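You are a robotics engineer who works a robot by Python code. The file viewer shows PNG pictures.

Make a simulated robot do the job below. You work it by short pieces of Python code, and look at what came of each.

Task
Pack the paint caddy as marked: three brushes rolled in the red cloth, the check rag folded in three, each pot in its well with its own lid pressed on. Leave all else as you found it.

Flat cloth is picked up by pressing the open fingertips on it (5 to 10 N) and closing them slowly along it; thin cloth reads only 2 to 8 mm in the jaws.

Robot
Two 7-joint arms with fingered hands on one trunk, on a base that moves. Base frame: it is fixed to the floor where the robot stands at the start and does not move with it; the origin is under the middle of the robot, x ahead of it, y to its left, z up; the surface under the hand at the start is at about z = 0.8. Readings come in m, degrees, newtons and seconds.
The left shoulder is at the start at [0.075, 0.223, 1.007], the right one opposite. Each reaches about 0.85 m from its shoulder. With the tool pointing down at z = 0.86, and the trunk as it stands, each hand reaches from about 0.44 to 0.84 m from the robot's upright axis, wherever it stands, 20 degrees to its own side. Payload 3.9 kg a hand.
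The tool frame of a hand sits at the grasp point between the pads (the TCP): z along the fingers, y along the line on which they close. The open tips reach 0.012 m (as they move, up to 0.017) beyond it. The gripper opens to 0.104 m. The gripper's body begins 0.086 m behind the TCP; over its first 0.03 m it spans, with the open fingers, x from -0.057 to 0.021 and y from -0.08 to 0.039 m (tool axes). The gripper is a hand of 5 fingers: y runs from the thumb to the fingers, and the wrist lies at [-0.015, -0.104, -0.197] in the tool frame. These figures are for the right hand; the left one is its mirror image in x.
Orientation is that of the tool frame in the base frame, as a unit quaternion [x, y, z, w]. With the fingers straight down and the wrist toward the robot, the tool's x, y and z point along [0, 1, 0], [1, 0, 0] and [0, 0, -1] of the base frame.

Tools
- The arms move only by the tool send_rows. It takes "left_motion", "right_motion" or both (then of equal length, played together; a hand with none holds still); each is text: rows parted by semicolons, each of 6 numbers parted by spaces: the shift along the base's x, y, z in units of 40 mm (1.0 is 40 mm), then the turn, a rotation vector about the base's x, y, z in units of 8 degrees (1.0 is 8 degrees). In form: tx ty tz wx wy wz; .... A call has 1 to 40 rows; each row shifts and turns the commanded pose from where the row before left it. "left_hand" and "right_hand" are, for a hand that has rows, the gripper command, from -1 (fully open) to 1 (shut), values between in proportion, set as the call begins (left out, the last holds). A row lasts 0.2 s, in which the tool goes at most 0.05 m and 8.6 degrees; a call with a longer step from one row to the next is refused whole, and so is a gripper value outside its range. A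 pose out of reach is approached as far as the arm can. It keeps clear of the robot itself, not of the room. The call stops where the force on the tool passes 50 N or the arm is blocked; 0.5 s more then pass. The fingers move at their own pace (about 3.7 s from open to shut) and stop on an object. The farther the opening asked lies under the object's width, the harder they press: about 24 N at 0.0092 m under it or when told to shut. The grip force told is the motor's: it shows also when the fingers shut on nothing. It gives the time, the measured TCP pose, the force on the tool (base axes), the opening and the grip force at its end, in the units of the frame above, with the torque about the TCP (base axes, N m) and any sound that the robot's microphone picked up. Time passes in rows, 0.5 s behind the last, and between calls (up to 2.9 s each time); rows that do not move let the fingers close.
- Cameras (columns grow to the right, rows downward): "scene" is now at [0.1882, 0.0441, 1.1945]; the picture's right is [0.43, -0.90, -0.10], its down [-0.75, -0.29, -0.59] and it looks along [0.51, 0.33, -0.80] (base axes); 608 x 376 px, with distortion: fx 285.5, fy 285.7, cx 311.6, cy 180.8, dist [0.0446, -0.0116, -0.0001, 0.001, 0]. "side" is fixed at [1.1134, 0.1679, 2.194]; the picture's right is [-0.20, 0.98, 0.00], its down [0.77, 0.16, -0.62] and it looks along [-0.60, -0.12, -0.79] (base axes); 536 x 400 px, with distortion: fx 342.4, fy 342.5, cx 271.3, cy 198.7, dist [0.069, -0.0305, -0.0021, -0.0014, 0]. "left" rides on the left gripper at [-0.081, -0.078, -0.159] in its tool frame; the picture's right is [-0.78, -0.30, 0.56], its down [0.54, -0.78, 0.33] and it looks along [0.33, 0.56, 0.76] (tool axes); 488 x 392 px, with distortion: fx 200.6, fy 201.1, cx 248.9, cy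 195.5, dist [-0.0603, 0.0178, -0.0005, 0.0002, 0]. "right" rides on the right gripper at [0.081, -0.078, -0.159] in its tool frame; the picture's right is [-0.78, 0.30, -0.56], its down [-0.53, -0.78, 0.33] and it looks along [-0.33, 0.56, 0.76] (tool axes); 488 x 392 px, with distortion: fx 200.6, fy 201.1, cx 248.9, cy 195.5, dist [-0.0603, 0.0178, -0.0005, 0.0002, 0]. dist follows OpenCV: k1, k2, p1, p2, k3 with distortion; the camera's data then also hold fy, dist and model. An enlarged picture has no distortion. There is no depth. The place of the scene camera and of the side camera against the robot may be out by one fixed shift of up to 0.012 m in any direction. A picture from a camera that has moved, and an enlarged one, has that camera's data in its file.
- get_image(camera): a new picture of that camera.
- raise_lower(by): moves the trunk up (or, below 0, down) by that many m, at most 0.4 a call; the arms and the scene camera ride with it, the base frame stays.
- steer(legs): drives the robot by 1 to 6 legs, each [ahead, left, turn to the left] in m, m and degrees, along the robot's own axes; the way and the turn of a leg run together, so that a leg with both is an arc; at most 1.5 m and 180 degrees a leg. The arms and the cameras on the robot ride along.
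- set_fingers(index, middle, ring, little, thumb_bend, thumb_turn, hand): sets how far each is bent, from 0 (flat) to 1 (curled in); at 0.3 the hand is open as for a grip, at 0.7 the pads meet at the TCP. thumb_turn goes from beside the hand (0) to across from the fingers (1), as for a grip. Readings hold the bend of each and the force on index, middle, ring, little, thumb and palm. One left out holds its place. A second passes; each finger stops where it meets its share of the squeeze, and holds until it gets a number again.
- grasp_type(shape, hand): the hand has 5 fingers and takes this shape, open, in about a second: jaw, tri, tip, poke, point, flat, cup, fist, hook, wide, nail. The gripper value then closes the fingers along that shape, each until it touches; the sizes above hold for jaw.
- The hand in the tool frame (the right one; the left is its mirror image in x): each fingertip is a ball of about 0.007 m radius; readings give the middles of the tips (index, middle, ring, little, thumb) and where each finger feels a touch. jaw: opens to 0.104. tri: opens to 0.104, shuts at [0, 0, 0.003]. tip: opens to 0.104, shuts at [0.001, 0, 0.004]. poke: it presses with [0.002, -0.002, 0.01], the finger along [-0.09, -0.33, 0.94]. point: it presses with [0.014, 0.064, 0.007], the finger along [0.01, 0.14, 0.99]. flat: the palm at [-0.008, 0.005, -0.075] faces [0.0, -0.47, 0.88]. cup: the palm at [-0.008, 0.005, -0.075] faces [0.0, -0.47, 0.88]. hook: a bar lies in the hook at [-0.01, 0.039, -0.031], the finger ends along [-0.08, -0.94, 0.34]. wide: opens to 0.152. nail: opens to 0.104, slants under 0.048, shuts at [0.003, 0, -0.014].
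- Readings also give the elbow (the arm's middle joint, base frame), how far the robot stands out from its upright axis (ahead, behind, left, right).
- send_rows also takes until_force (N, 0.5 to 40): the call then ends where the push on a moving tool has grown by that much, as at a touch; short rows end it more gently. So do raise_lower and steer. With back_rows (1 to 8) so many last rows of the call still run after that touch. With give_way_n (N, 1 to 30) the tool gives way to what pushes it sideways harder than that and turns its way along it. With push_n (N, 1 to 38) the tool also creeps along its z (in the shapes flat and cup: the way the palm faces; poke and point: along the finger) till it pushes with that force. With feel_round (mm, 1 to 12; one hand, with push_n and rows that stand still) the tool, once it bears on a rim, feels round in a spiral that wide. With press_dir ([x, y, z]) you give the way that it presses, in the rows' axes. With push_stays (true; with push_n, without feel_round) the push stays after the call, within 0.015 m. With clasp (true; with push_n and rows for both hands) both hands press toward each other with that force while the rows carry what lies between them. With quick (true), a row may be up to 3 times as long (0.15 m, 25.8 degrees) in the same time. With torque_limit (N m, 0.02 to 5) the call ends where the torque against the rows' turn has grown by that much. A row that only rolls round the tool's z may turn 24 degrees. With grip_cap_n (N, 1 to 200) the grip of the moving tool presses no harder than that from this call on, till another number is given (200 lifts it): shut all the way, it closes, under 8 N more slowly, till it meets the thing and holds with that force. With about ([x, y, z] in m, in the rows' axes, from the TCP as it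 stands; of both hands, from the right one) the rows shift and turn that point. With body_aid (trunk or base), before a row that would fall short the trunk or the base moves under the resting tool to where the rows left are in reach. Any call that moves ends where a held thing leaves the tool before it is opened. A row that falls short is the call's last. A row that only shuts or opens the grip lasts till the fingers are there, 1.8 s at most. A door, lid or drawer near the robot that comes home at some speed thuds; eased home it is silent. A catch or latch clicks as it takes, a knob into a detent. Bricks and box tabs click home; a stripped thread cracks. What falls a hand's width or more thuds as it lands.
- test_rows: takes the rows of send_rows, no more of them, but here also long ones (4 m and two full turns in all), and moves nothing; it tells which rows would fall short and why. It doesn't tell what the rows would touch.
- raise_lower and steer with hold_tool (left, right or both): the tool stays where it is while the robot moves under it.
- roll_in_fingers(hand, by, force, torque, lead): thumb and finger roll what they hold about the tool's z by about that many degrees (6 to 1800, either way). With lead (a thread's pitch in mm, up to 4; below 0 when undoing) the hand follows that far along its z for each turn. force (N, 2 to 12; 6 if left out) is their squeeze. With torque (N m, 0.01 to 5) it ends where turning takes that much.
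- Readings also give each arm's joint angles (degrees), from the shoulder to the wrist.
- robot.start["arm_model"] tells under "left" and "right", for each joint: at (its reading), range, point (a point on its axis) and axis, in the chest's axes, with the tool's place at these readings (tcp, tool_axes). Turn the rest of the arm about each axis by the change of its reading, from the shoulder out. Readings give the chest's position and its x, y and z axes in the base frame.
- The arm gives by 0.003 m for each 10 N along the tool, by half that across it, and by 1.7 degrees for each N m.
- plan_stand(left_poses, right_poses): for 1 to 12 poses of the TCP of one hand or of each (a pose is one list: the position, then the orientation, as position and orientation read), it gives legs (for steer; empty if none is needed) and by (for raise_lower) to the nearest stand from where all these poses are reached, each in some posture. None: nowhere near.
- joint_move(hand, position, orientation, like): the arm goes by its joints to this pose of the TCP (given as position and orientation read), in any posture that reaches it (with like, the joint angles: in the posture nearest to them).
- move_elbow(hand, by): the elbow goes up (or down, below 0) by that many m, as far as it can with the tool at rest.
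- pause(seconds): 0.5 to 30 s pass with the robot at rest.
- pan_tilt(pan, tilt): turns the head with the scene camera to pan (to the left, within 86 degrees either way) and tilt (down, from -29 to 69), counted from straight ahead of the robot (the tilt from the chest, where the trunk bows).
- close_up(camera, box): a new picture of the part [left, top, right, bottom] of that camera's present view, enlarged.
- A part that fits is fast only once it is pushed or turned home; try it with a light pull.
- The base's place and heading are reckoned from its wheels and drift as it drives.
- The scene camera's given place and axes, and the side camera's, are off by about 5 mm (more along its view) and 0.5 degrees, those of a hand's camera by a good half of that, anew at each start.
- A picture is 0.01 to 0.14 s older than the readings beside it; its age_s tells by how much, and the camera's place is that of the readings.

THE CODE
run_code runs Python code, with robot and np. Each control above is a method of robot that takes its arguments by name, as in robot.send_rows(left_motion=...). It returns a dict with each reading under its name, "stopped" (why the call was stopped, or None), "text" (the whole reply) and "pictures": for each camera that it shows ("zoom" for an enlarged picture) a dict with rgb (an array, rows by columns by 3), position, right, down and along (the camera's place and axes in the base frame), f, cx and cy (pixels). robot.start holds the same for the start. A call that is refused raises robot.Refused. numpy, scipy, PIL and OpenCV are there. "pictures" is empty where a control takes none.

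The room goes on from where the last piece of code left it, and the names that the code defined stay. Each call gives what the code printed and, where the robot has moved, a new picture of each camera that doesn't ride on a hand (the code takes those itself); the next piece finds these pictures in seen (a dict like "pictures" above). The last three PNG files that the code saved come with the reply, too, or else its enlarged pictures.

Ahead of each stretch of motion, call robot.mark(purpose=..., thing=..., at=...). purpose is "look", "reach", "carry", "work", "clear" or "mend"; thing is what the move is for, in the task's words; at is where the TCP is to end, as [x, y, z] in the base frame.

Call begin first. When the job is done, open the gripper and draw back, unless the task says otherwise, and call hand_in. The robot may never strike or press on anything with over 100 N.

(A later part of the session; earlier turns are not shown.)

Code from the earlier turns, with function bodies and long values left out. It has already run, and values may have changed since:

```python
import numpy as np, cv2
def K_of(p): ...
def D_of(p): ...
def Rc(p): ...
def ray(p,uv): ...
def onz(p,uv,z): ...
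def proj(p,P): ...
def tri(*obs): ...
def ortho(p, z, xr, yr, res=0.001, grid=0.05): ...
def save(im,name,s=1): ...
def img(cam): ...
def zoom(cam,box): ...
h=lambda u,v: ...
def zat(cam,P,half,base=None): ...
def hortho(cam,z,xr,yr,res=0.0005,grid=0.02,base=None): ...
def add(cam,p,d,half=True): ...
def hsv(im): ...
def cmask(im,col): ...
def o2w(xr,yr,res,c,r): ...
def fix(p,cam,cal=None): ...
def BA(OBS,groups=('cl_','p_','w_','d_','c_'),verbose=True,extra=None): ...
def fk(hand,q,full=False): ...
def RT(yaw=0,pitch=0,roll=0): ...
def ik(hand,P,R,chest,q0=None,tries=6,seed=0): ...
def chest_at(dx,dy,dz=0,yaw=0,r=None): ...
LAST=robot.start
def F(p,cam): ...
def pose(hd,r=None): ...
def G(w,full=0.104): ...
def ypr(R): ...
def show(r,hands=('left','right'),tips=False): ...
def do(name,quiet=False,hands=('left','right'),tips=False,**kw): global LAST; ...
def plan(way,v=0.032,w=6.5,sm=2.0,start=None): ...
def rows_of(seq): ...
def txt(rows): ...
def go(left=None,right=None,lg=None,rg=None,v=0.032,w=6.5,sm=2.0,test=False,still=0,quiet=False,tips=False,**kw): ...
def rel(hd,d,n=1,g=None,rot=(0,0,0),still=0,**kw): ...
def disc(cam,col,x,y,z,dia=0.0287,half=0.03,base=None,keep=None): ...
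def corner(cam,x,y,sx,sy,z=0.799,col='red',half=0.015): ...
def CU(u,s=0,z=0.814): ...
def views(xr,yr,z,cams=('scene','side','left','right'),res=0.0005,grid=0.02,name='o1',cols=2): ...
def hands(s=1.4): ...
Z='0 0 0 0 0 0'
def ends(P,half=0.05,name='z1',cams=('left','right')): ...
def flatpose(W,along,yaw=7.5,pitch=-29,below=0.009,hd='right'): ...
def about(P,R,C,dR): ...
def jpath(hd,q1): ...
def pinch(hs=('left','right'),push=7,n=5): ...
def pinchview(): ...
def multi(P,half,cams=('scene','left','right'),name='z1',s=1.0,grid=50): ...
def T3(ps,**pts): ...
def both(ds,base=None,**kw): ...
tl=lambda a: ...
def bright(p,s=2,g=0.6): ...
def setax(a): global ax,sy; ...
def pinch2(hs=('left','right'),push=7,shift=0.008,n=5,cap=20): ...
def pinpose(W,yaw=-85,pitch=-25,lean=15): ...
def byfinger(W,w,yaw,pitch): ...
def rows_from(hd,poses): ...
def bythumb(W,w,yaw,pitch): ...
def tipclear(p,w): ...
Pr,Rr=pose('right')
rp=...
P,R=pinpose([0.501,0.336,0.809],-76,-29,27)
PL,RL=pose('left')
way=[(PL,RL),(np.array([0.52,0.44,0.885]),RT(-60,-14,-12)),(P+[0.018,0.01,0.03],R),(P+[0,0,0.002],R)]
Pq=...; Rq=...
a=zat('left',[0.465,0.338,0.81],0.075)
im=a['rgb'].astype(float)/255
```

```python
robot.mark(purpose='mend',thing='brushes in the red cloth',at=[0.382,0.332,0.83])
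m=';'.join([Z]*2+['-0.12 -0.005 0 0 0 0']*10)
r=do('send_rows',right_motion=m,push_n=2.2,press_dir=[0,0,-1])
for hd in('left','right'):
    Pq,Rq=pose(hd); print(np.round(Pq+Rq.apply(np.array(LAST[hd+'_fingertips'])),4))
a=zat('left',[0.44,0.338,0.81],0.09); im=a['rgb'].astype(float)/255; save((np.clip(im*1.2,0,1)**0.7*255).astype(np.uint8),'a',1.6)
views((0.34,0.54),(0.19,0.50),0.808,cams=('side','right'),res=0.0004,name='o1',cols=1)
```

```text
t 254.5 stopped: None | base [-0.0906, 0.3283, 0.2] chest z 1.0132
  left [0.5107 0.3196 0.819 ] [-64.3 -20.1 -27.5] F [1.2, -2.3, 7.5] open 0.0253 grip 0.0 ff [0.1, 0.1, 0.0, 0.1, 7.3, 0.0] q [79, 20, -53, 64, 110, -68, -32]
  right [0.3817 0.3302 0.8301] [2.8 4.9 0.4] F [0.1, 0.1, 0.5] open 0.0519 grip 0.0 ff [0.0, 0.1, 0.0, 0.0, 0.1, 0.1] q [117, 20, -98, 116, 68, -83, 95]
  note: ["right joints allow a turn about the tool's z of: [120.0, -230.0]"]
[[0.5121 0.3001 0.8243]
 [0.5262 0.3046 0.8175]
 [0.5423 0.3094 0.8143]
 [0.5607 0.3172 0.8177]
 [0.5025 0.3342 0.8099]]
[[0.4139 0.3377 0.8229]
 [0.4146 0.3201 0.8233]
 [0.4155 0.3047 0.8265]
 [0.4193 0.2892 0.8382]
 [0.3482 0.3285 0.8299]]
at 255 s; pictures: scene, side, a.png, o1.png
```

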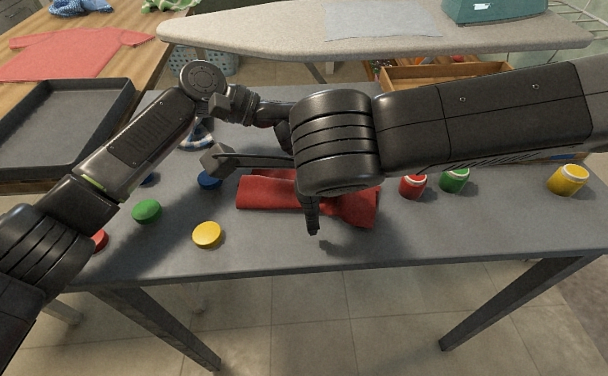

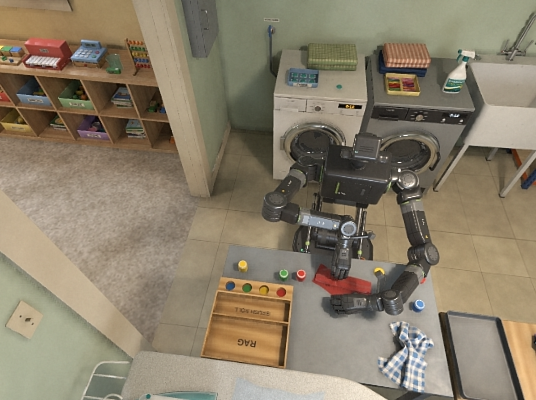

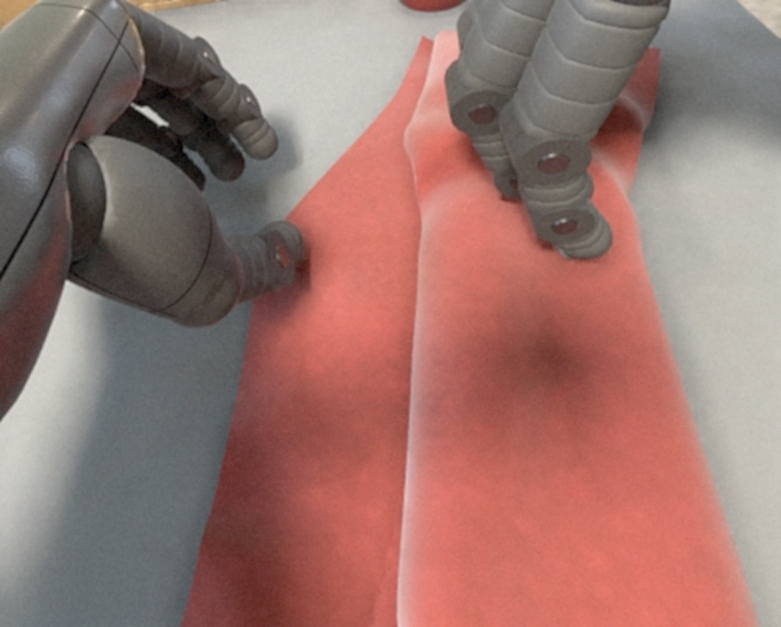

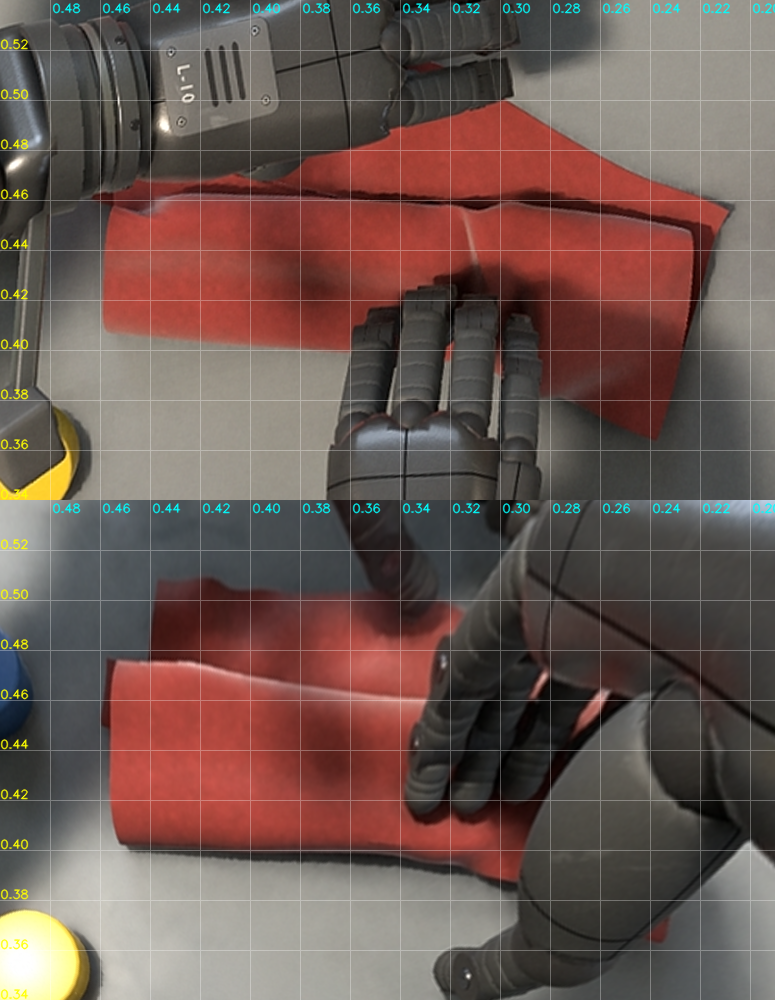

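```python
rp=[byfinger(W,0.052,3,5) for W in ([0.4145,0.333,0.831],[0.422,0.3335,0.836],[0.434,0.334,0.836],[0.441,0.3345,0.832],[0.442,0.3345,0.827])]
r=do('send_rows',right_motion=rows_from('right',rp),quiet=True)
m=';'.join([Z]*2+['-0.12 -0.002 0 0 0 0']*9)
r=do('send_rows',right_motion=m,push_n=2.2,press_dir=[0,0,-1])
for hd in('left','right'):
    Pq,Rq=pose(hd); print(np.round(Pq+Rq.apply(np.array(LAST[hd+'_fingertips'])),4))
a=zat('left',[0.43,0.338,0.81],0.09); im=a['rgb'].astype(float)/255; save((np.clip(im*1.2,0,1)**0.7*255).astype(np.uint8),'a',1.6)
views((0.33,0.53),(0.19,0.50),0.808,cams=('side','right'),res=0.0004,name='o1',cols=1)
```

```text
t 259.3 stopped: None | base [-0.0906, 0.3283, 0.2] chest z 1.0132
  left [0.5108 0.3204 0.8191] [-64.3 -19.8 -27.6] F [-0.5, -1.0, 6.2] open 0.026 grip 0.0 ff [0.0, 0.0, 0.0, 0.0, 6.1, 0.1] q [79, 20, -53, 64, 110, -68, -32]
  right [0.3674 0.3333 0.8289] [ 3.2  5.  -0.1] F [0.4, 0.2, 2.0] open 0.0519 grip 0.0 ff [0.1, 0.0, 0.0, 0.0, 0.1, 0.0] q [117, 20, -97, 118, 68, -85, 97]
  note: ["right joints allow a turn about the tool's z of: [120.0, -230.0]"]
[[0.5122 0.3008 0.8243]
 [0.5263 0.3054 0.8175]
 [0.5424 0.3102 0.8142]
 [0.5608 0.318  0.8176]
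 [0.502  0.3369 0.8092]]
[[0.3995 0.341  0.8217]
 [0.4004 0.3234 0.8222]
 [0.4025 0.3086 0.8256]
 [0.4053 0.2927 0.8373]
 [0.3339 0.3313 0.8287]]
at 259 s; pictures: scene, side, a.png, o1.png
```

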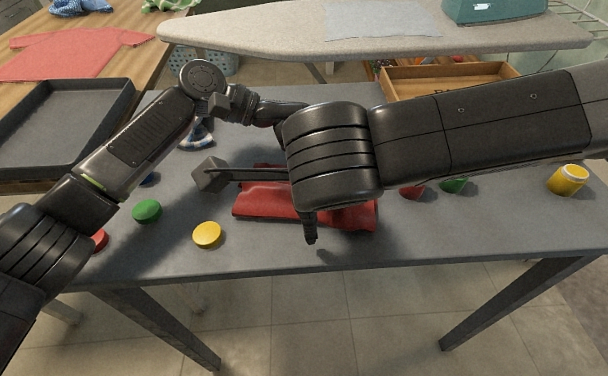

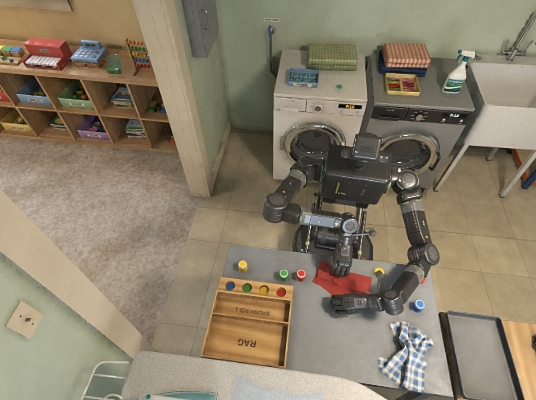

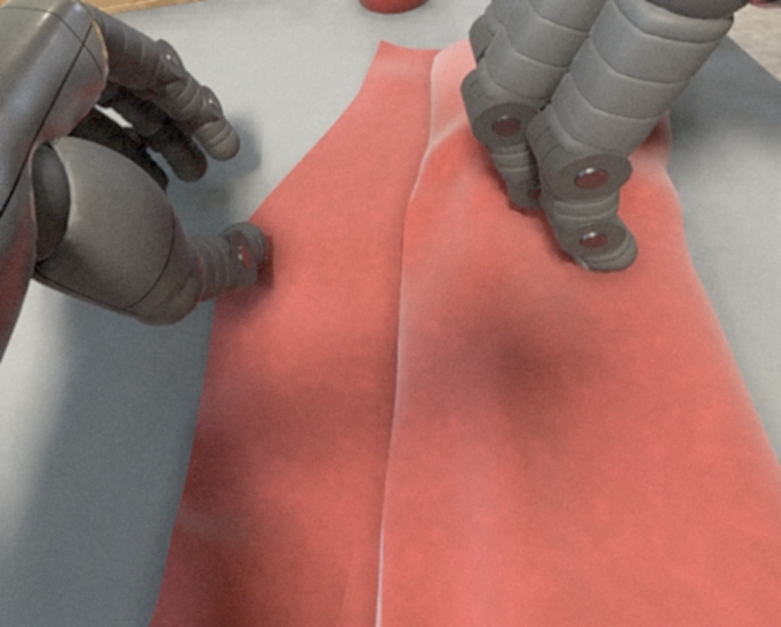

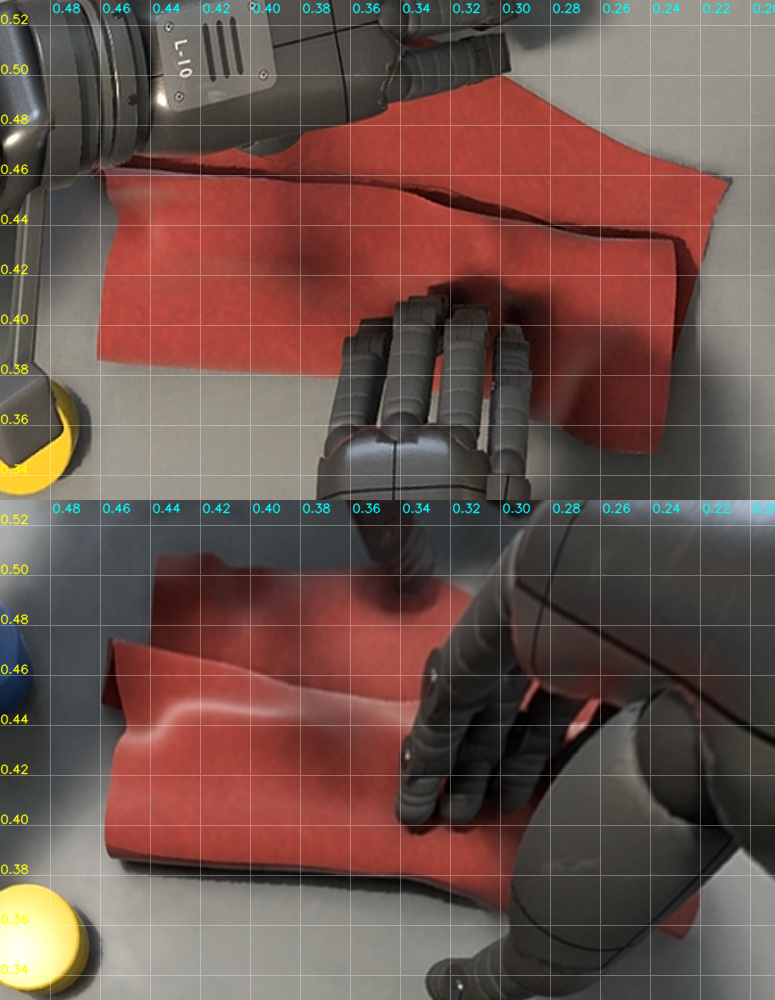

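```python
robot.mark(purpose='work',thing='brushes in the red cloth',at=[0.368,0.334,0.82])
rp=[byfinger(W,0.052,3,p) for W,p in (([0.401,0.335,0.830],5),([0.412,0.335,0.835],4),([0.430,0.3355,0.835],3),([0.444,0.336,0.830],2),([0.449,0.336,0.823],2),([0.449,0.336,0.818],2))]
r=do('send_rows',right_motion=rows_from('right',rp),quiet=True)
m=';'.join([Z]*2+['-0.12 -0.002 0 0 0 0']*10)
r=do('send_rows',right_motion=m,push_n=1.5,press_dir=[0,0,-1])
for hd in('left','right'):
    Pq,Rq=pose(hd); print(np.round(Pq+Rq.apply(np.array(LAST[hd+'_fingertips'])),4))
a=zat('left',[0.42,0.338,0.81],0.10); im=a['rgb'].astype(float)/255; save((np.clip(im*1.2,0,1)**0.7*255).astype(np.uint8),'a',1.6)
views((0.31,0.53),(0.19,0.50),0.808,cams=('side','right'),res=0.0004,name='o1',cols=1)
```

```text
t 263.7 stopped: None | base [-0.0906, 0.3283, 0.2] chest z 1.0133
  left [0.5105 0.3208 0.819 ] [-64.3 -19.8 -27.6] F [-0.6, 0.3, 7.3] open 0.0258 grip 0.1 ff [0.1, 0.0, 0.0, 0.1, 7.7, 0.1] q [79, 20, -53, 64, 110, -68, -32]
  right [0.3674 0.3338 0.8193] [ 2.9  2.1 -0.1] F [0.2, 0.0, 0.3] open 0.0519 grip 0.1 ff [0.0, 0.0, 0.1, 0.0, 0.0, 0.1] q [114, 20, -97, 120, 62, -87, 100]
  note: ["right joints allow a turn about the tool's z of: [110.0, -240.0]"]
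[[0.5119 0.3012 0.8242]
 [0.526  0.3058 0.8174]
 [0.5421 0.3106 0.8141]
 [0.5605 0.3184 0.8175]
 [0.5017 0.3373 0.8091]]
[[0.4004 0.3405 0.8142]
 [0.4006 0.3238 0.8142]
 [0.4019 0.3092 0.8182]
 [0.4046 0.293  0.8295]
 [0.3336 0.3317 0.8174]]
at 264 s; pictures: scene, side, a.png, o1.png
```

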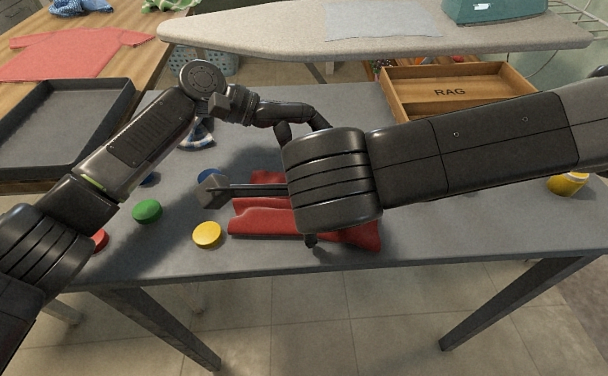

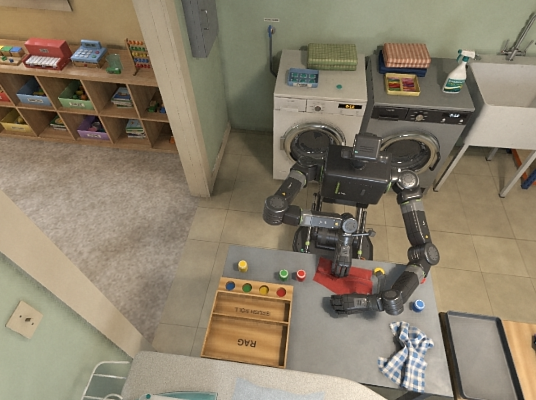

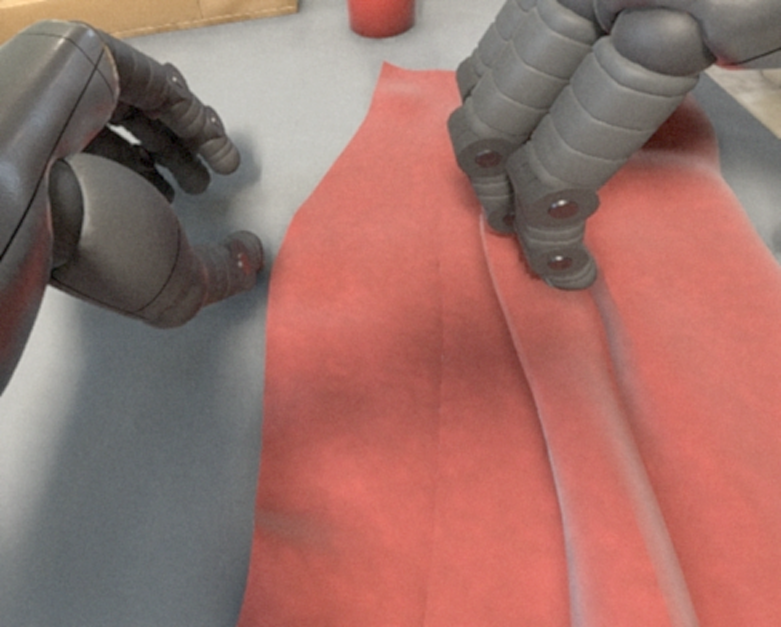

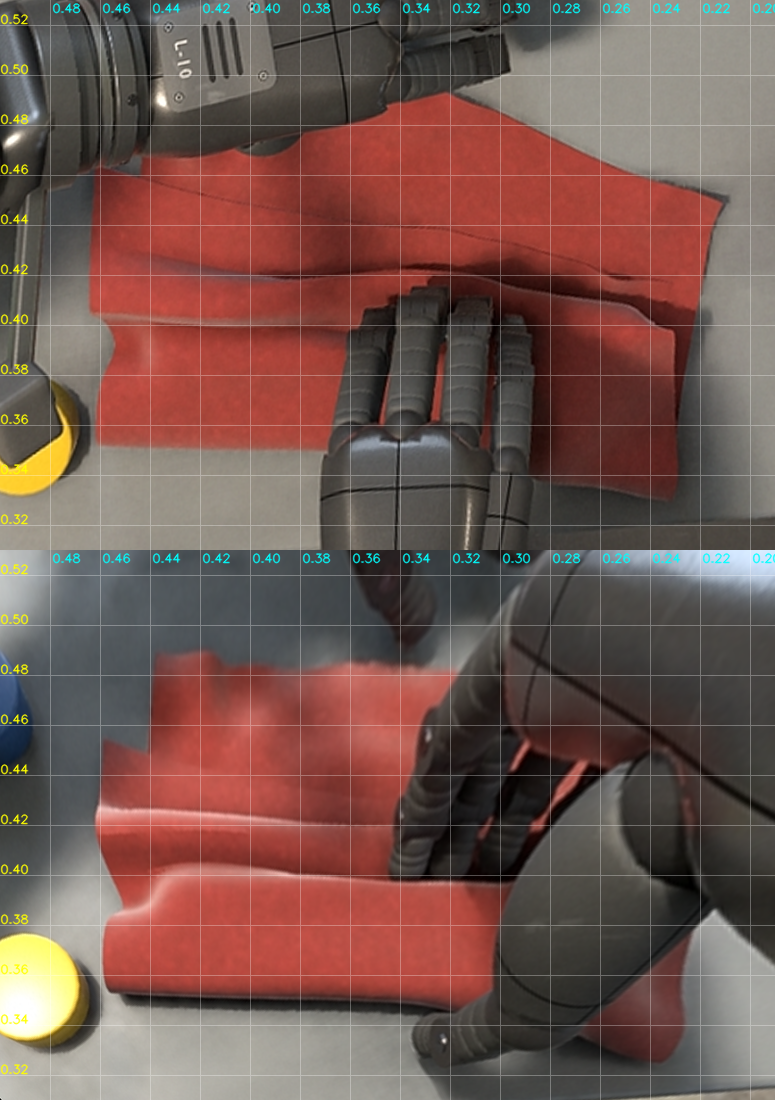

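```python
robot.mark(purpose='work',thing='red cloth',at=[0.525,0.255,0.825])
PL,RL=pose('left')
P,R=pinpose([0.468,0.39,0.809],-76,-29,22)
Pr2,Rr2=byfinger([0.440,0.253,0.812],0.052,3,18)
Pr,Rr=pose('right')
r=go(left=[(PL+[0,0.003,0.018],RL),(P+[0.005,-0.005,0.018],R),(P+[0,0,0.002],R)],
     right=[(Pr+[0.004,0,0.022],RT(3,6)),(Pr2+[-0.004,0.008,0.018],Rr2),(Pr2,Rr2)],v=0.018,w=4)
n=9
ml=';'.join([Z]*2+[f'{0.078/n/0.04:.4f} {0.003/n/0.04:.4f} 0 0 0 0']*n)
mr=';'.join([Z]*2+[f'{0.110/n/0.04:.4f} {0.003/n/0.04:.4f} 0 0 0 0']*n)
r=do('send_rows',left_motion=ml,right_motion=mr,push_n=3,press_dir=[0,0,-1])
for hd in('left','right'):
    Pq,Rq=pose(hd); print(np.round(Pq+Rq.apply(np.array(LAST[hd+'_fingertips'])),4))
views((0.38,0.60),(0.18,0.50),0.806,cams=('scene','side','left','right'),res=0.0005,name='o1',cols=2)
```

```text
t 265.9 stopped: None | base [-0.0906, 0.3283, 0.2] chest z 1.0135
  left [0.4763 0.3746 0.8184] [-65.9 -21.6 -23.1] F [0.9, 0.4, 2.3] open 0.0259 grip 0.1 ff [0.0, 0.1, 0.0, 0.1, 2.4, 0.0] q [73, 32, -50, 80, 110, -66, -32]
  right [0.4101 0.2504 0.8255] [ 3.1 18.   0.1] F [0.0, -0.2, 0.2] open 0.0518 grip 0.1 ff [0.0, 0.0, 0.0, 0.0, 0.1, 0.0] q [113, 32, -94, 107, 80, -83, 73]
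  note: ["left joints allow a turn about the tool's z of: [70.0, -200.0]", "right joints allow a turn about the tool's z of: [130.0, -150.0]"]
t 268.6 stopped: None | base [-0.0906, 0.3283, 0.2] chest z 1.0135
  left [0.5545 0.3774 0.8203] [-65.9 -21.6 -23.2] F [-0.7, 0.2, 2.7] open 0.0263 grip 0.1 ff [0.1, 0.1, 0.0, 0.1, 2.2, 0.0] q [82, 20, -49, 51, 110, -75, -45]
  right [0.5203 0.2541 0.8224] [ 3.1 17.9  0.2] F [-0.8, -0.4, 3.5] open 0.0524 grip 0.1 ff [0.0, 0.0, 0.0, 0.0, 0.0, 0.1] q [109, 23, -92, 79, 80, -80, 54]
  note: ["left joints allow a turn about the tool's z of: [20.0, -160.0]", "right joints allow a turn about the tool's z of: [90.0, -100.0]"]
[[0.5555 0.3578 0.8255]
 [0.5701 0.3624 0.8199]
 [0.5864 0.3672 0.8179]
 [0.6045 0.375  0.8227]
 [0.5467 0.3937 0.809 ]]
[[0.5508 0.2615 0.8079]
 [0.5509 0.244  0.8086]
 [0.5537 0.2287 0.8122]
 [0.559  0.2134 0.8225]
 [0.4873 0.2519 0.8298]]
at 269 s; pictures: scene, side, o1.png
```

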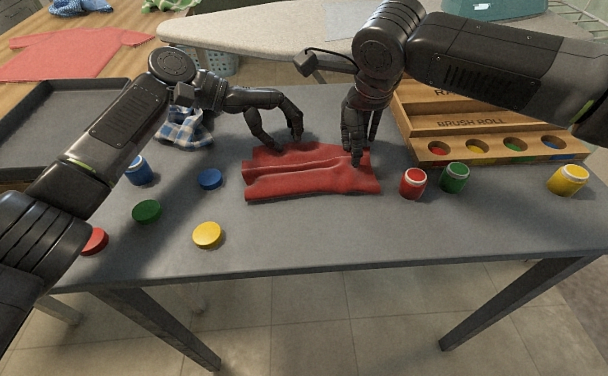

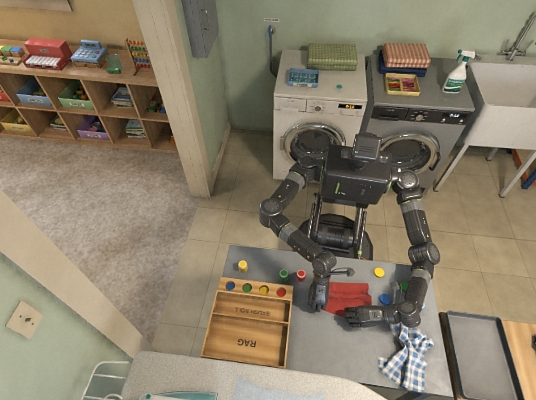

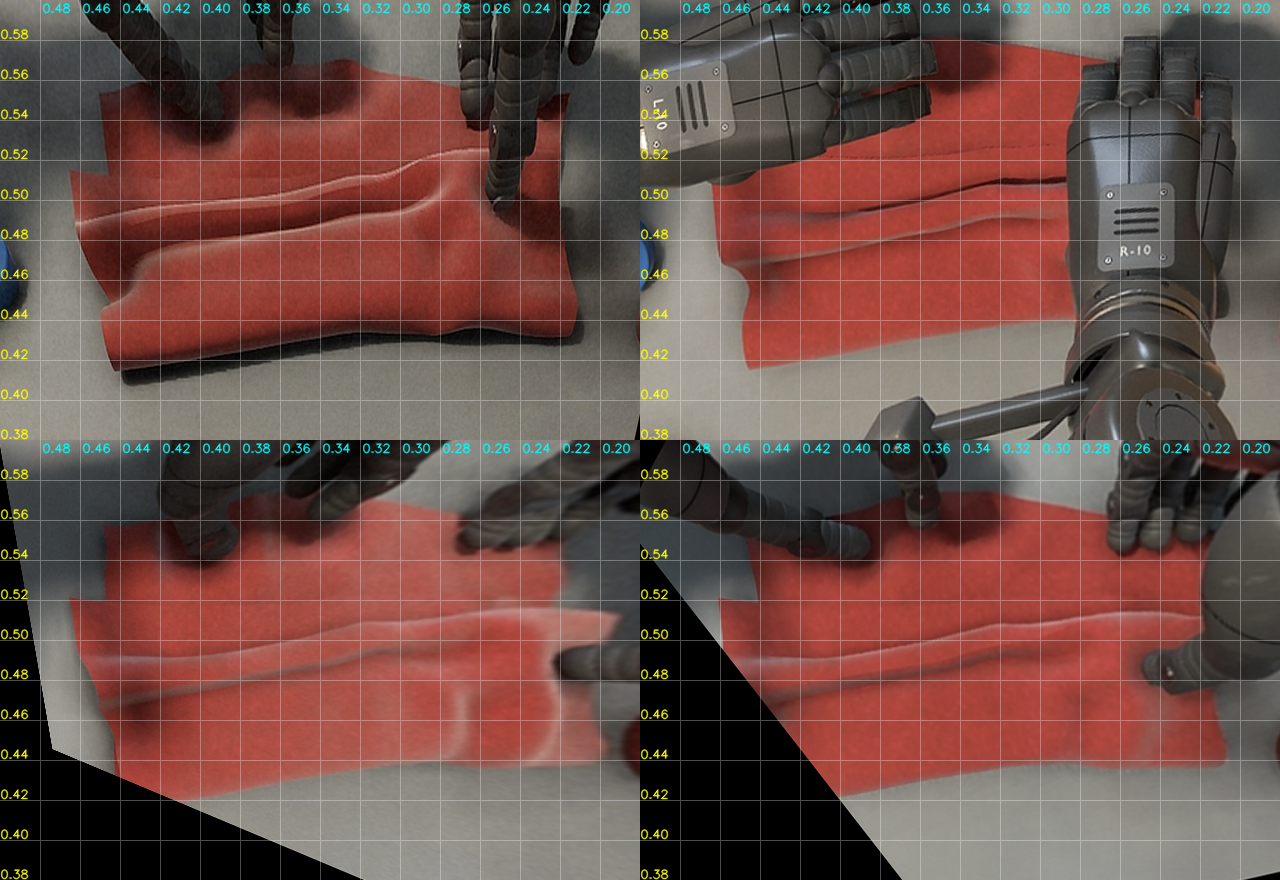

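```python
robot.mark(purpose='work',thing='brushes in the red cloth',at=[0.40,0.345,0.83])
PL,RL=pose('left'); Pr,Rr=pose('right')
P,R=pinpose([0.546,0.355,0.809],-76,-29,22)
Pr2,Rr2=byfinger([0.475,0.352,0.826],0.052,7,5)
r=go(left=[(PL+[0,-0.002,0.012],RL),(P+[0,0.004,0.012],R),(P+[0,0,0.003],R)],
     right=[(Pr+[-0.012,0.003,0.026],RT(4,14)),(Pr2+[0.0,-0.02,0.018],Rr2),(Pr2,Rr2)],v=0.018,w=4)
r=do('send_rows',left_motion=';'.join([Z]*2),push_n=7,press_dir=[0,0,-1],push_stays=True,quiet=True)
m=';'.join([Z]*2+['-0.119 -0.014 0 0 0 0']*10)
r=do('send_rows',right_motion=m,push_n=2.0,press_dir=[0,0,-1])
for hd in('left','right'):
    Pq,Rq=pose(hd); print(np.round(Pq+Rq.apply(np.array(LAST[hd+'_fingertips'])),4))
a=zat('left',[0.48,0.345,0.81],0.10); im=a['rgb'].astype(float)/255; save((np.clip(im*1.2,0,1)**0.7*255).astype(np.uint8),'a',1.6)
views((0.37,0.59),(0.19,0.50),0.806,cams=('side','right'),res=0.0004,name='o1',cols=1)
```

```text
t 271.2 stopped: None | base [-0.0906, 0.3283, 0.2] chest z 1.0137
  left [0.5553 0.3391 0.821 ] [-66.  -21.6 -23.2] F [0.1, 0.2, -0.8] open 0.0239 grip 0.1 ff [0.0, 0.0, 0.0, 0.0, 0.0, 0.0] q [82, 16, -49, 50, 108, -73, -43]
  right [0.4422 0.3476 0.8311] [6.8 5.2 0.1] F [0.0, -0.1, 0.4] open 0.0521 grip 0.1 ff [0.0, 0.1, 0.0, 0.0, 0.1, 0.1] q [112, 18, -93, 102, 66, -81, 80]
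  note: ["left joints allow a turn about the tool's z of: [20.0, -150.0]", "right joints allow a turn about the tool's z of: [110.0, -150.0]"]
t 275.2 stopped: None | base [-0.0906, 0.3283, 0.2] chest z 1.0138
  left [0.5545 0.3375 0.8199] [-66.  -21.8 -23.2] F [-0.5, -1.6, 6.7] open 0.0274 grip 0.1 ff [0.0, 0.0, 0.1, 0.0, 7.3, 0.0] q [82, 16, -49, 50, 108, -72, -43]
  right [0.3941 0.3413 0.8294] [6.8 5.1 0.1] F [0.2, 0.0, 0.7] open 0.0512 grip 0.1 ff [0.0, 0.1, 0.0, 0.0, 0.0, 0.0] q [111, 20, -93, 112, 65, -85, 87]
  note: ["right joints allow a turn about the tool's z of: [120.0, -220.0]"]
[[0.5554 0.3179 0.8252]
 [0.5701 0.3225 0.8196]
 [0.5863 0.3272 0.8176]
 [0.6044 0.335  0.8224]
 [0.5459 0.3538 0.8103]]
[[0.4253 0.3516 0.8229]
 [0.4269 0.334  0.822 ]
 [0.4299 0.3188 0.827 ]
 [0.4345 0.3031 0.8376]
 [0.3604 0.3369 0.8293]]
at 275 s; pictures: scene, side, a.png, o1.png
```

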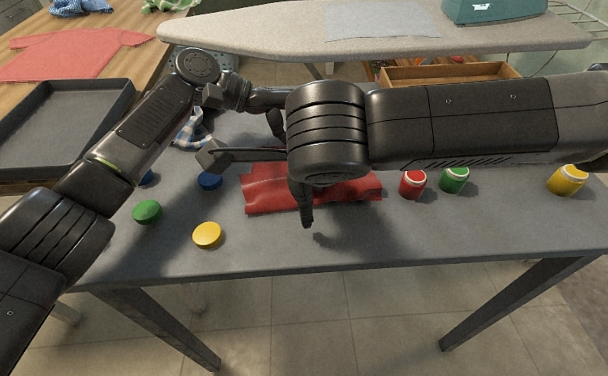

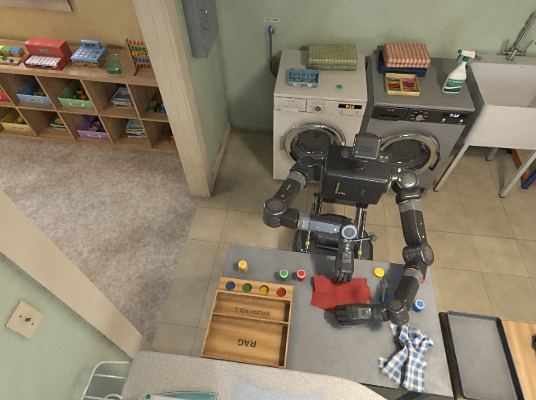

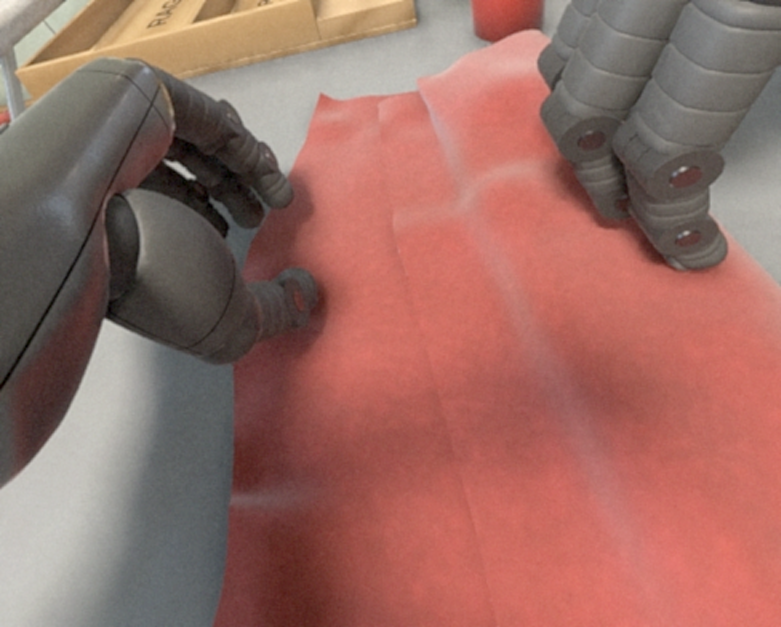

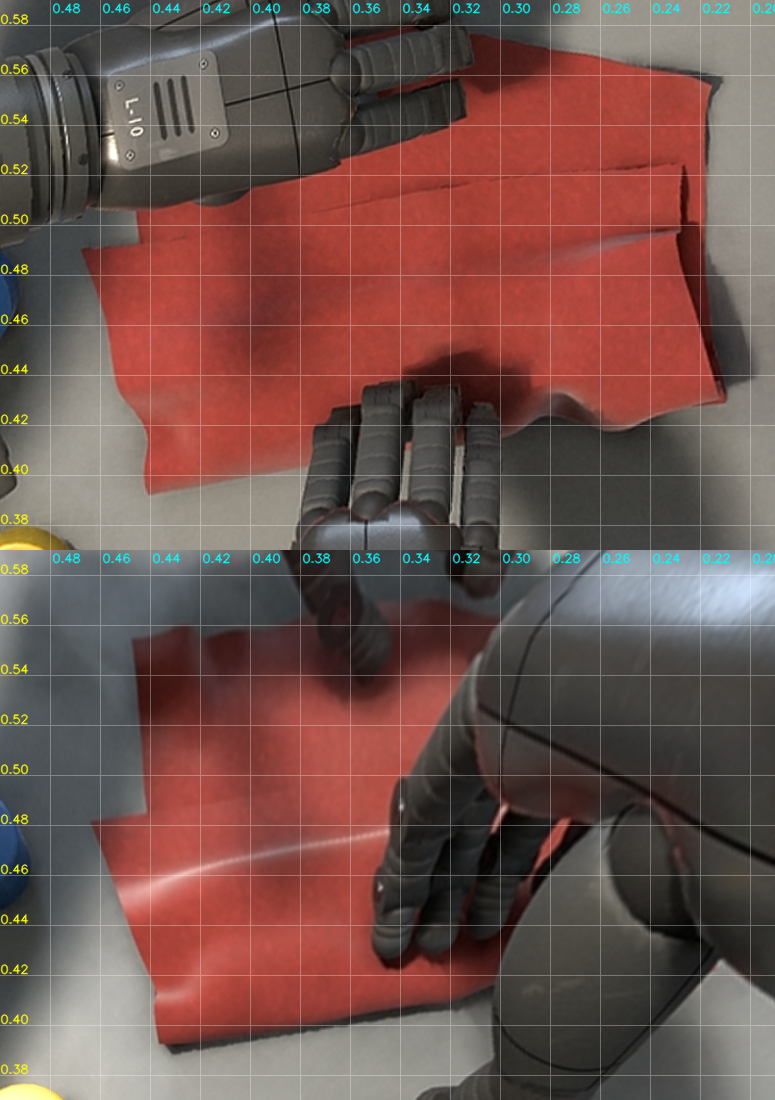

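```python
rp=[byfinger(W,0.052,7,5) for W in ([0.427,0.346,0.831],[0.436,0.347,0.836],[0.450,0.349,0.836],[0.457,0.350,0.831],[0.458,0.350,0.825])]
r=do('send_rows',right_motion=rows_from('right',rp),quiet=True)
m=';'.join([Z]*2+['-0.124 -0.014 0 0 0 0']*10)
r=do('send_rows',right_motion=m,push_n=2.0,press_dir=[0,0,-1])
for hd in('left','right'):
    Pq,Rq=pose(hd); print(np.round(Pq+Rq.apply(np.array(LAST[hd+'_fingertips'])),4))
a=zat('left',[0.46,0.345,0.81],0.11); im=a['rgb'].astype(float)/255; save((np.clip(im*1.2,0,1)**0.7*255).astype(np.uint8),'a',1.6)
views((0.35,0.59),(0.19,0.50),0.806,cams=('side','right'),res=0.0004,name='o1',cols=1)
```

```text
t 279.4 stopped: None | base [-0.0906, 0.3283, 0.2] chest z 1.0139
  left [0.5549 0.3388 0.8201] [-65.9 -21.6 -23.1] F [-0.5, 0.8, 7.9] open 0.0234 grip 0.0 ff [0.1, 0.1, 0.0, 0.0, 8.0, 0.0] q [82, 16, -49, 50, 108, -73, -43]
  right [0.376  0.34   0.8285] [7.3 4.6 0.1] F [0.0, -0.2, 2.2] open 0.0519 grip 0.1 ff [0.1, 0.1, 0.1, 0.0, 0.1, 0.1] q [110, 20, -92, 116, 64, -87, 90]
  note: ["right joints allow a turn about the tool's z of: [120.0, -230.0]"]
[[0.5559 0.3192 0.8253]
 [0.5705 0.3238 0.8198]
 [0.5868 0.3286 0.8178]
 [0.6049 0.3364 0.8226]
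 [0.5464 0.3535 0.81  ]]
[[0.4072 0.3506 0.8223]
 [0.4097 0.3325 0.8225]
 [0.4122 0.3174 0.8265]
 [0.4166 0.3022 0.837 ]
 [0.3424 0.3353 0.8281]]
at 280 s; pictures: scene, side, a.png, o1.png
```

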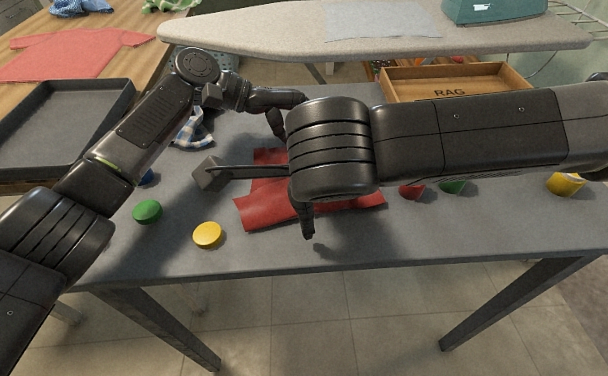

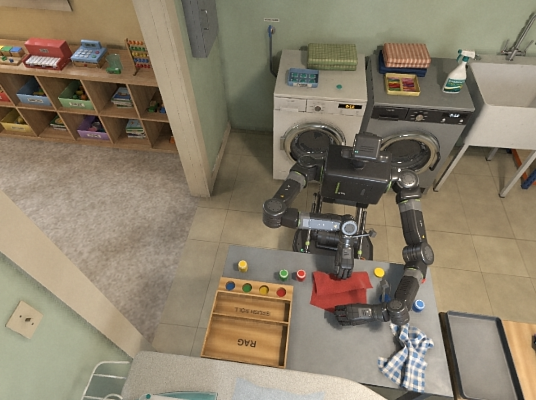

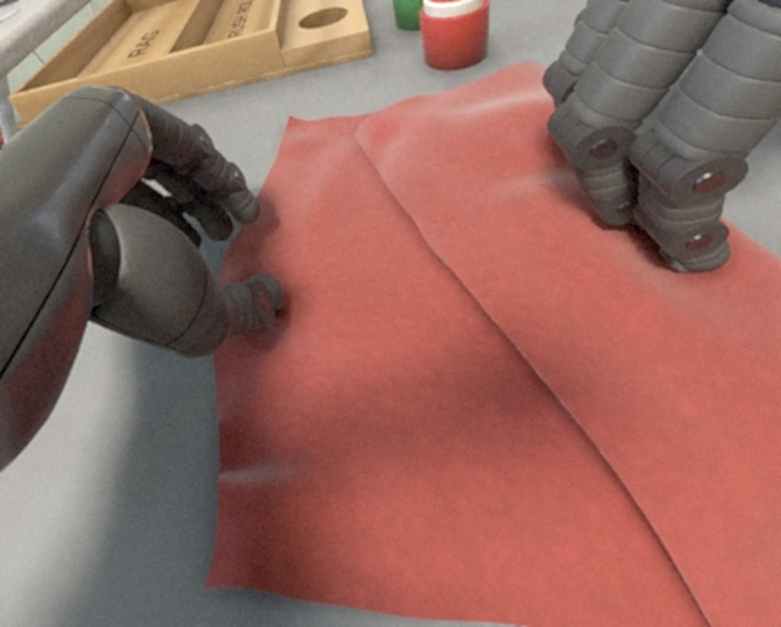

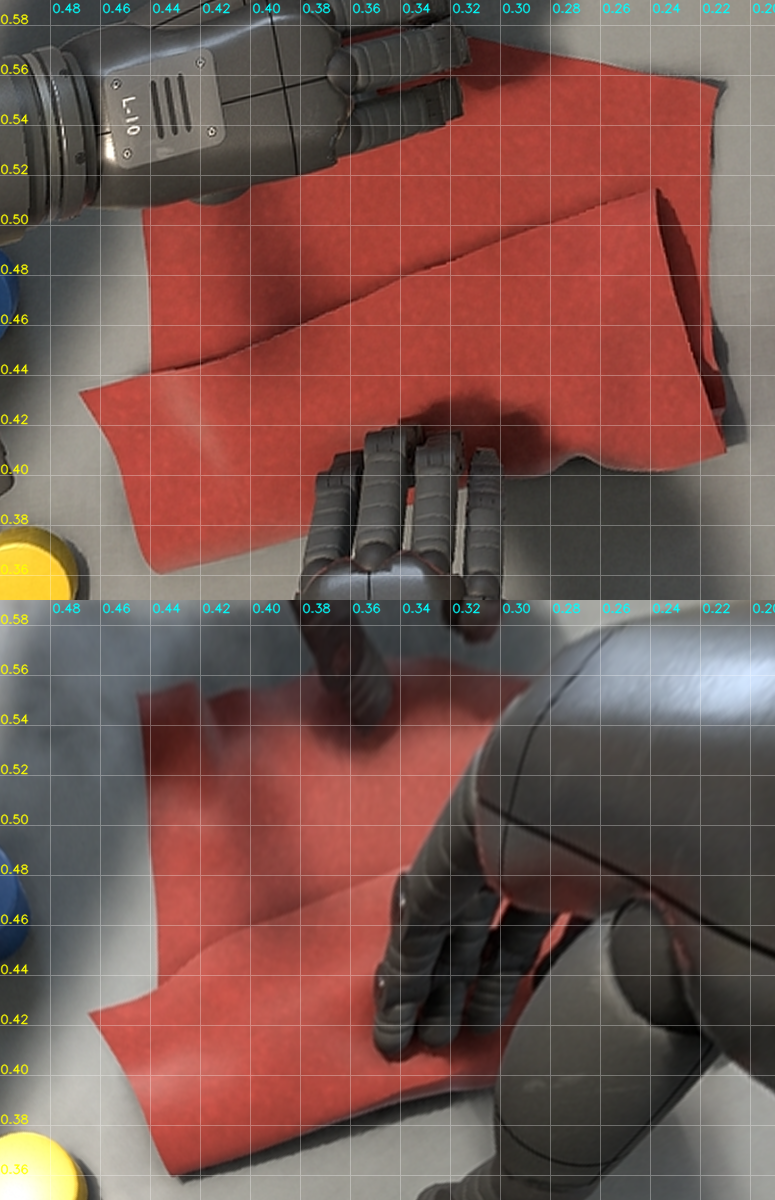

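```python
robot.mark(purpose='work',thing='brushes in the red cloth',at=[0.40,0.275,0.822])
PL,RL=pose('left'); Pr,Rr=pose('right')
P,R=pinpose([0.546,0.285,0.809],-76,-29,22)
Pr2,Rr2=byfinger([0.488,0.279,0.815],0.052,8,12)
r=go(left=[(PL+[0,-0.004,0.013],RL),(P+[0,0.006,0.013],R),(P+[0,0,0.003],R)],
     right=[(Pr+[0.003,-0.002,0.016],RT(7,6)),(Pr2+[-0.006,0.004,0.02],Rr2),(Pr2,Rr2)],v=0.02,w=4)
r=do('send_rows',left_motion=';'.join([Z]*2),push_n=7,press_dir=[0,0,-1],push_stays=True,quiet=True)
m=';'.join([Z]*2+['-0.125 -0.012 0 0 0 0']*11)
r=do('send_rows',right_motion=m,push_n=1.5,press_dir=[0,0,-1])
for hd in('left','right'):
    Pq,Rq=pose(hd); print(np.round(Pq+Rq.apply(np.array(LAST[hd+'_fingertips'])),4))
a=zat('left',[0.45,0.32,0.81],0.11); im=a['rgb'].astype(float)/255; save((np.clip(im*1.2,0,1)**0.7*255).astype(np.uint8),'a',1.6)
views((0.34,0.59),(0.19,0.50),0.806,cams=('side','right'),res=0.0004,name='o1',cols=1)
```

```text
t 281.9 stopped: None | base [-0.0906, 0.3283, 0.2] chest z 1.0136
  left [0.5546 0.2693 0.8193] [-66.1 -21.7 -22.8] F [0.5, 0.9, 1.9] open 0.0258 grip 0.1 ff [0.1, 0.0, 0.0, 0.0, 1.9, 0.0] q [83, 8, -50, 47, 104, -68, -41]
  right [0.4568 0.2747 0.8254] [ 7.5 12.2 -0.4] F [0.0, -0.1, 0.3] open 0.0519 grip 0.0 ff [0.0, 0.0, 0.0, 0.0, 0.1, 0.0] q [109, 28, -90, 100, 72, -81, 66]
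  note: ["left joints allow a turn about the tool's z of: [10.0, -140.0]", "right joints allow a turn about the tool's z of: [120.0, -140.0]"]
t 285.9 stopped: None | base [-0.0906, 0.3283, 0.2] chest z 1.0136
  left [0.5542 0.2675 0.82  ] [-66.1 -21.9 -22.8] F [-0.8, -2.0, 7.3] open 0.0255 grip 0.0 ff [0.0, 0.0, 0.1, 0.0, 6.1, 0.1] q [83, 8, -50, 47, 104, -68, -41]
  right [0.402  0.269  0.8193] [ 7.5 12.  -0.4] F [1.0, 0.2, 2.3] open 0.0522 grip 0.0 ff [0.0, 0.0, 0.0, 0.0, 0.1, 0.0] q [108, 31, -90, 112, 70, -84, 75]
  note: ["right joints allow a turn about the tool's z of: [140.0, -200.0]"]
[[0.5551 0.2479 0.8253]
 [0.5698 0.2525 0.8198]
 [0.5861 0.2573 0.8179]
 [0.6041 0.2651 0.8228]
 [0.5454 0.2833 0.8106]]
[[0.4321 0.2795 0.8089]
 [0.4353 0.2621 0.8087]
 [0.4372 0.2461 0.8121]
 [0.4437 0.2315 0.8236]
 [0.3686 0.2642 0.8233]]
at 286 s; pictures: scene, side, a.png, o1.png
```

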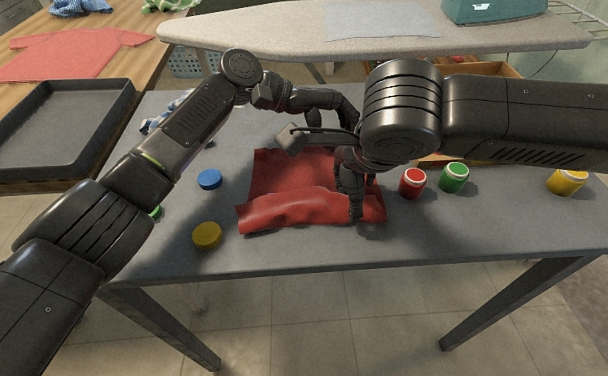

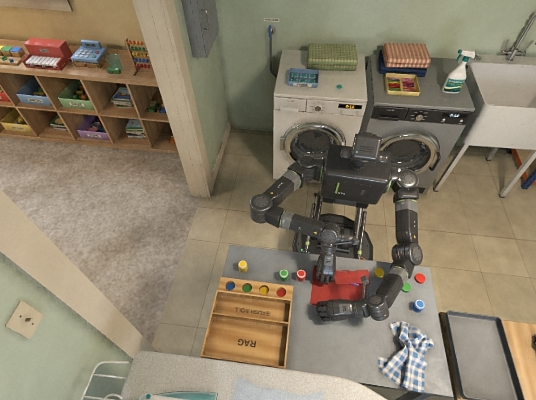

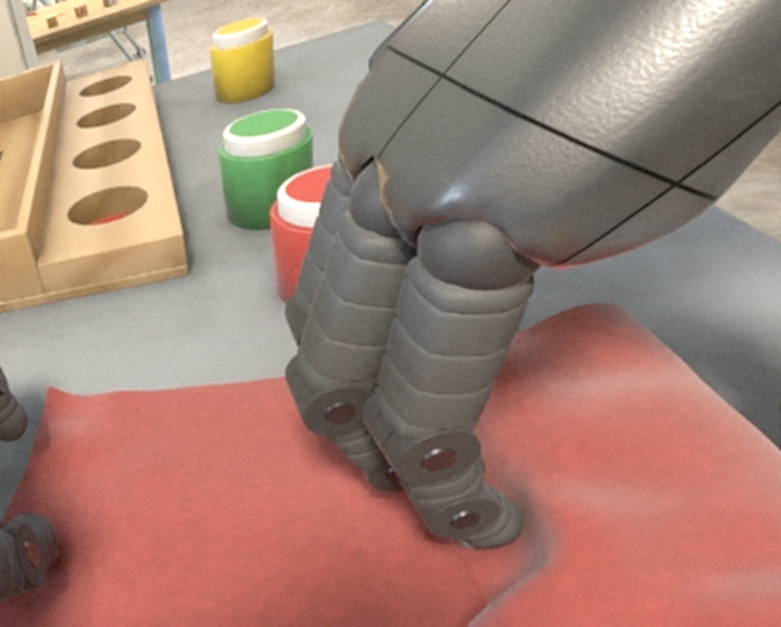

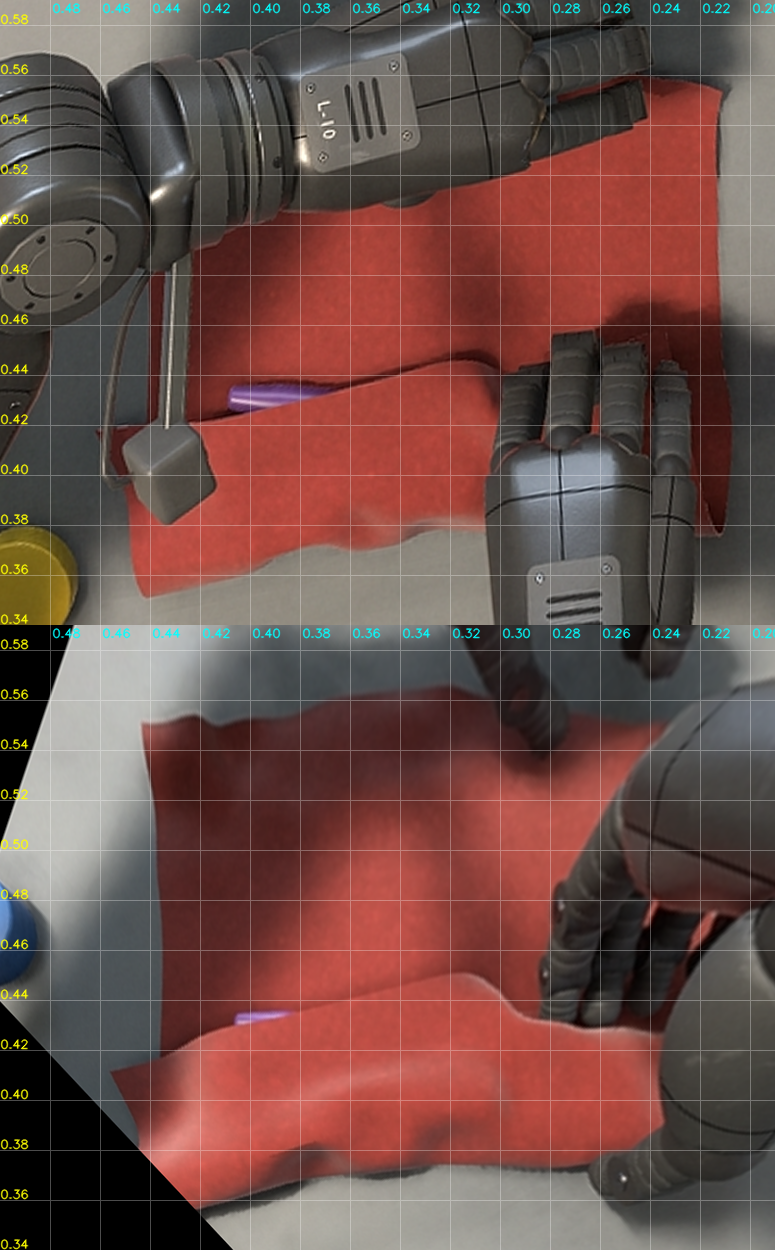

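```python
robot.mark(purpose='work',thing='brushes in the red cloth',at=[0.372,0.338,0.817])
Pr,Rr=pose('right')
Pr2,Rr2=byfinger([0.456,0.341,0.8118],0.052,5,3)
r=go(right=[(Pr+[0.006,0.002,0.018],RT(7,10)),(Pr2+[0.002,-0.008,0.018],Rr2),(Pr2,Rr2)],v=0.018,w=4)
a=zat('right',[0.43,0.37,0.81],0.09); im=a['rgb'].astype(float)/255; save((np.clip(im*1.2,0,1)**0.7*255).astype(np.uint8),'a',1.6)
views((0.33,0.52),(0.19,0.50),0.808,cams=('side','scene'),res=0.0004,name='o1',cols=1)
```

```text
t 287.9 stopped: None | base [-0.0906, 0.3283, 0.2] chest z 1.0139
  right [0.4235 0.3377 0.8224] [5.4 3.3 0.1] F [0.6, -1.6, 11.0] open 0.0521 grip 0.2 ff [0.0, 0.1, 0.0, 0.0, 2.5, 0.0] q [108, 20, -92, 108, 61, -85, 85]
  note: ["right joints allow a turn about the tool's z of: [120.0, -210.0]"]
at 289 s; pictures: scene, side, a.png, o1.png
```

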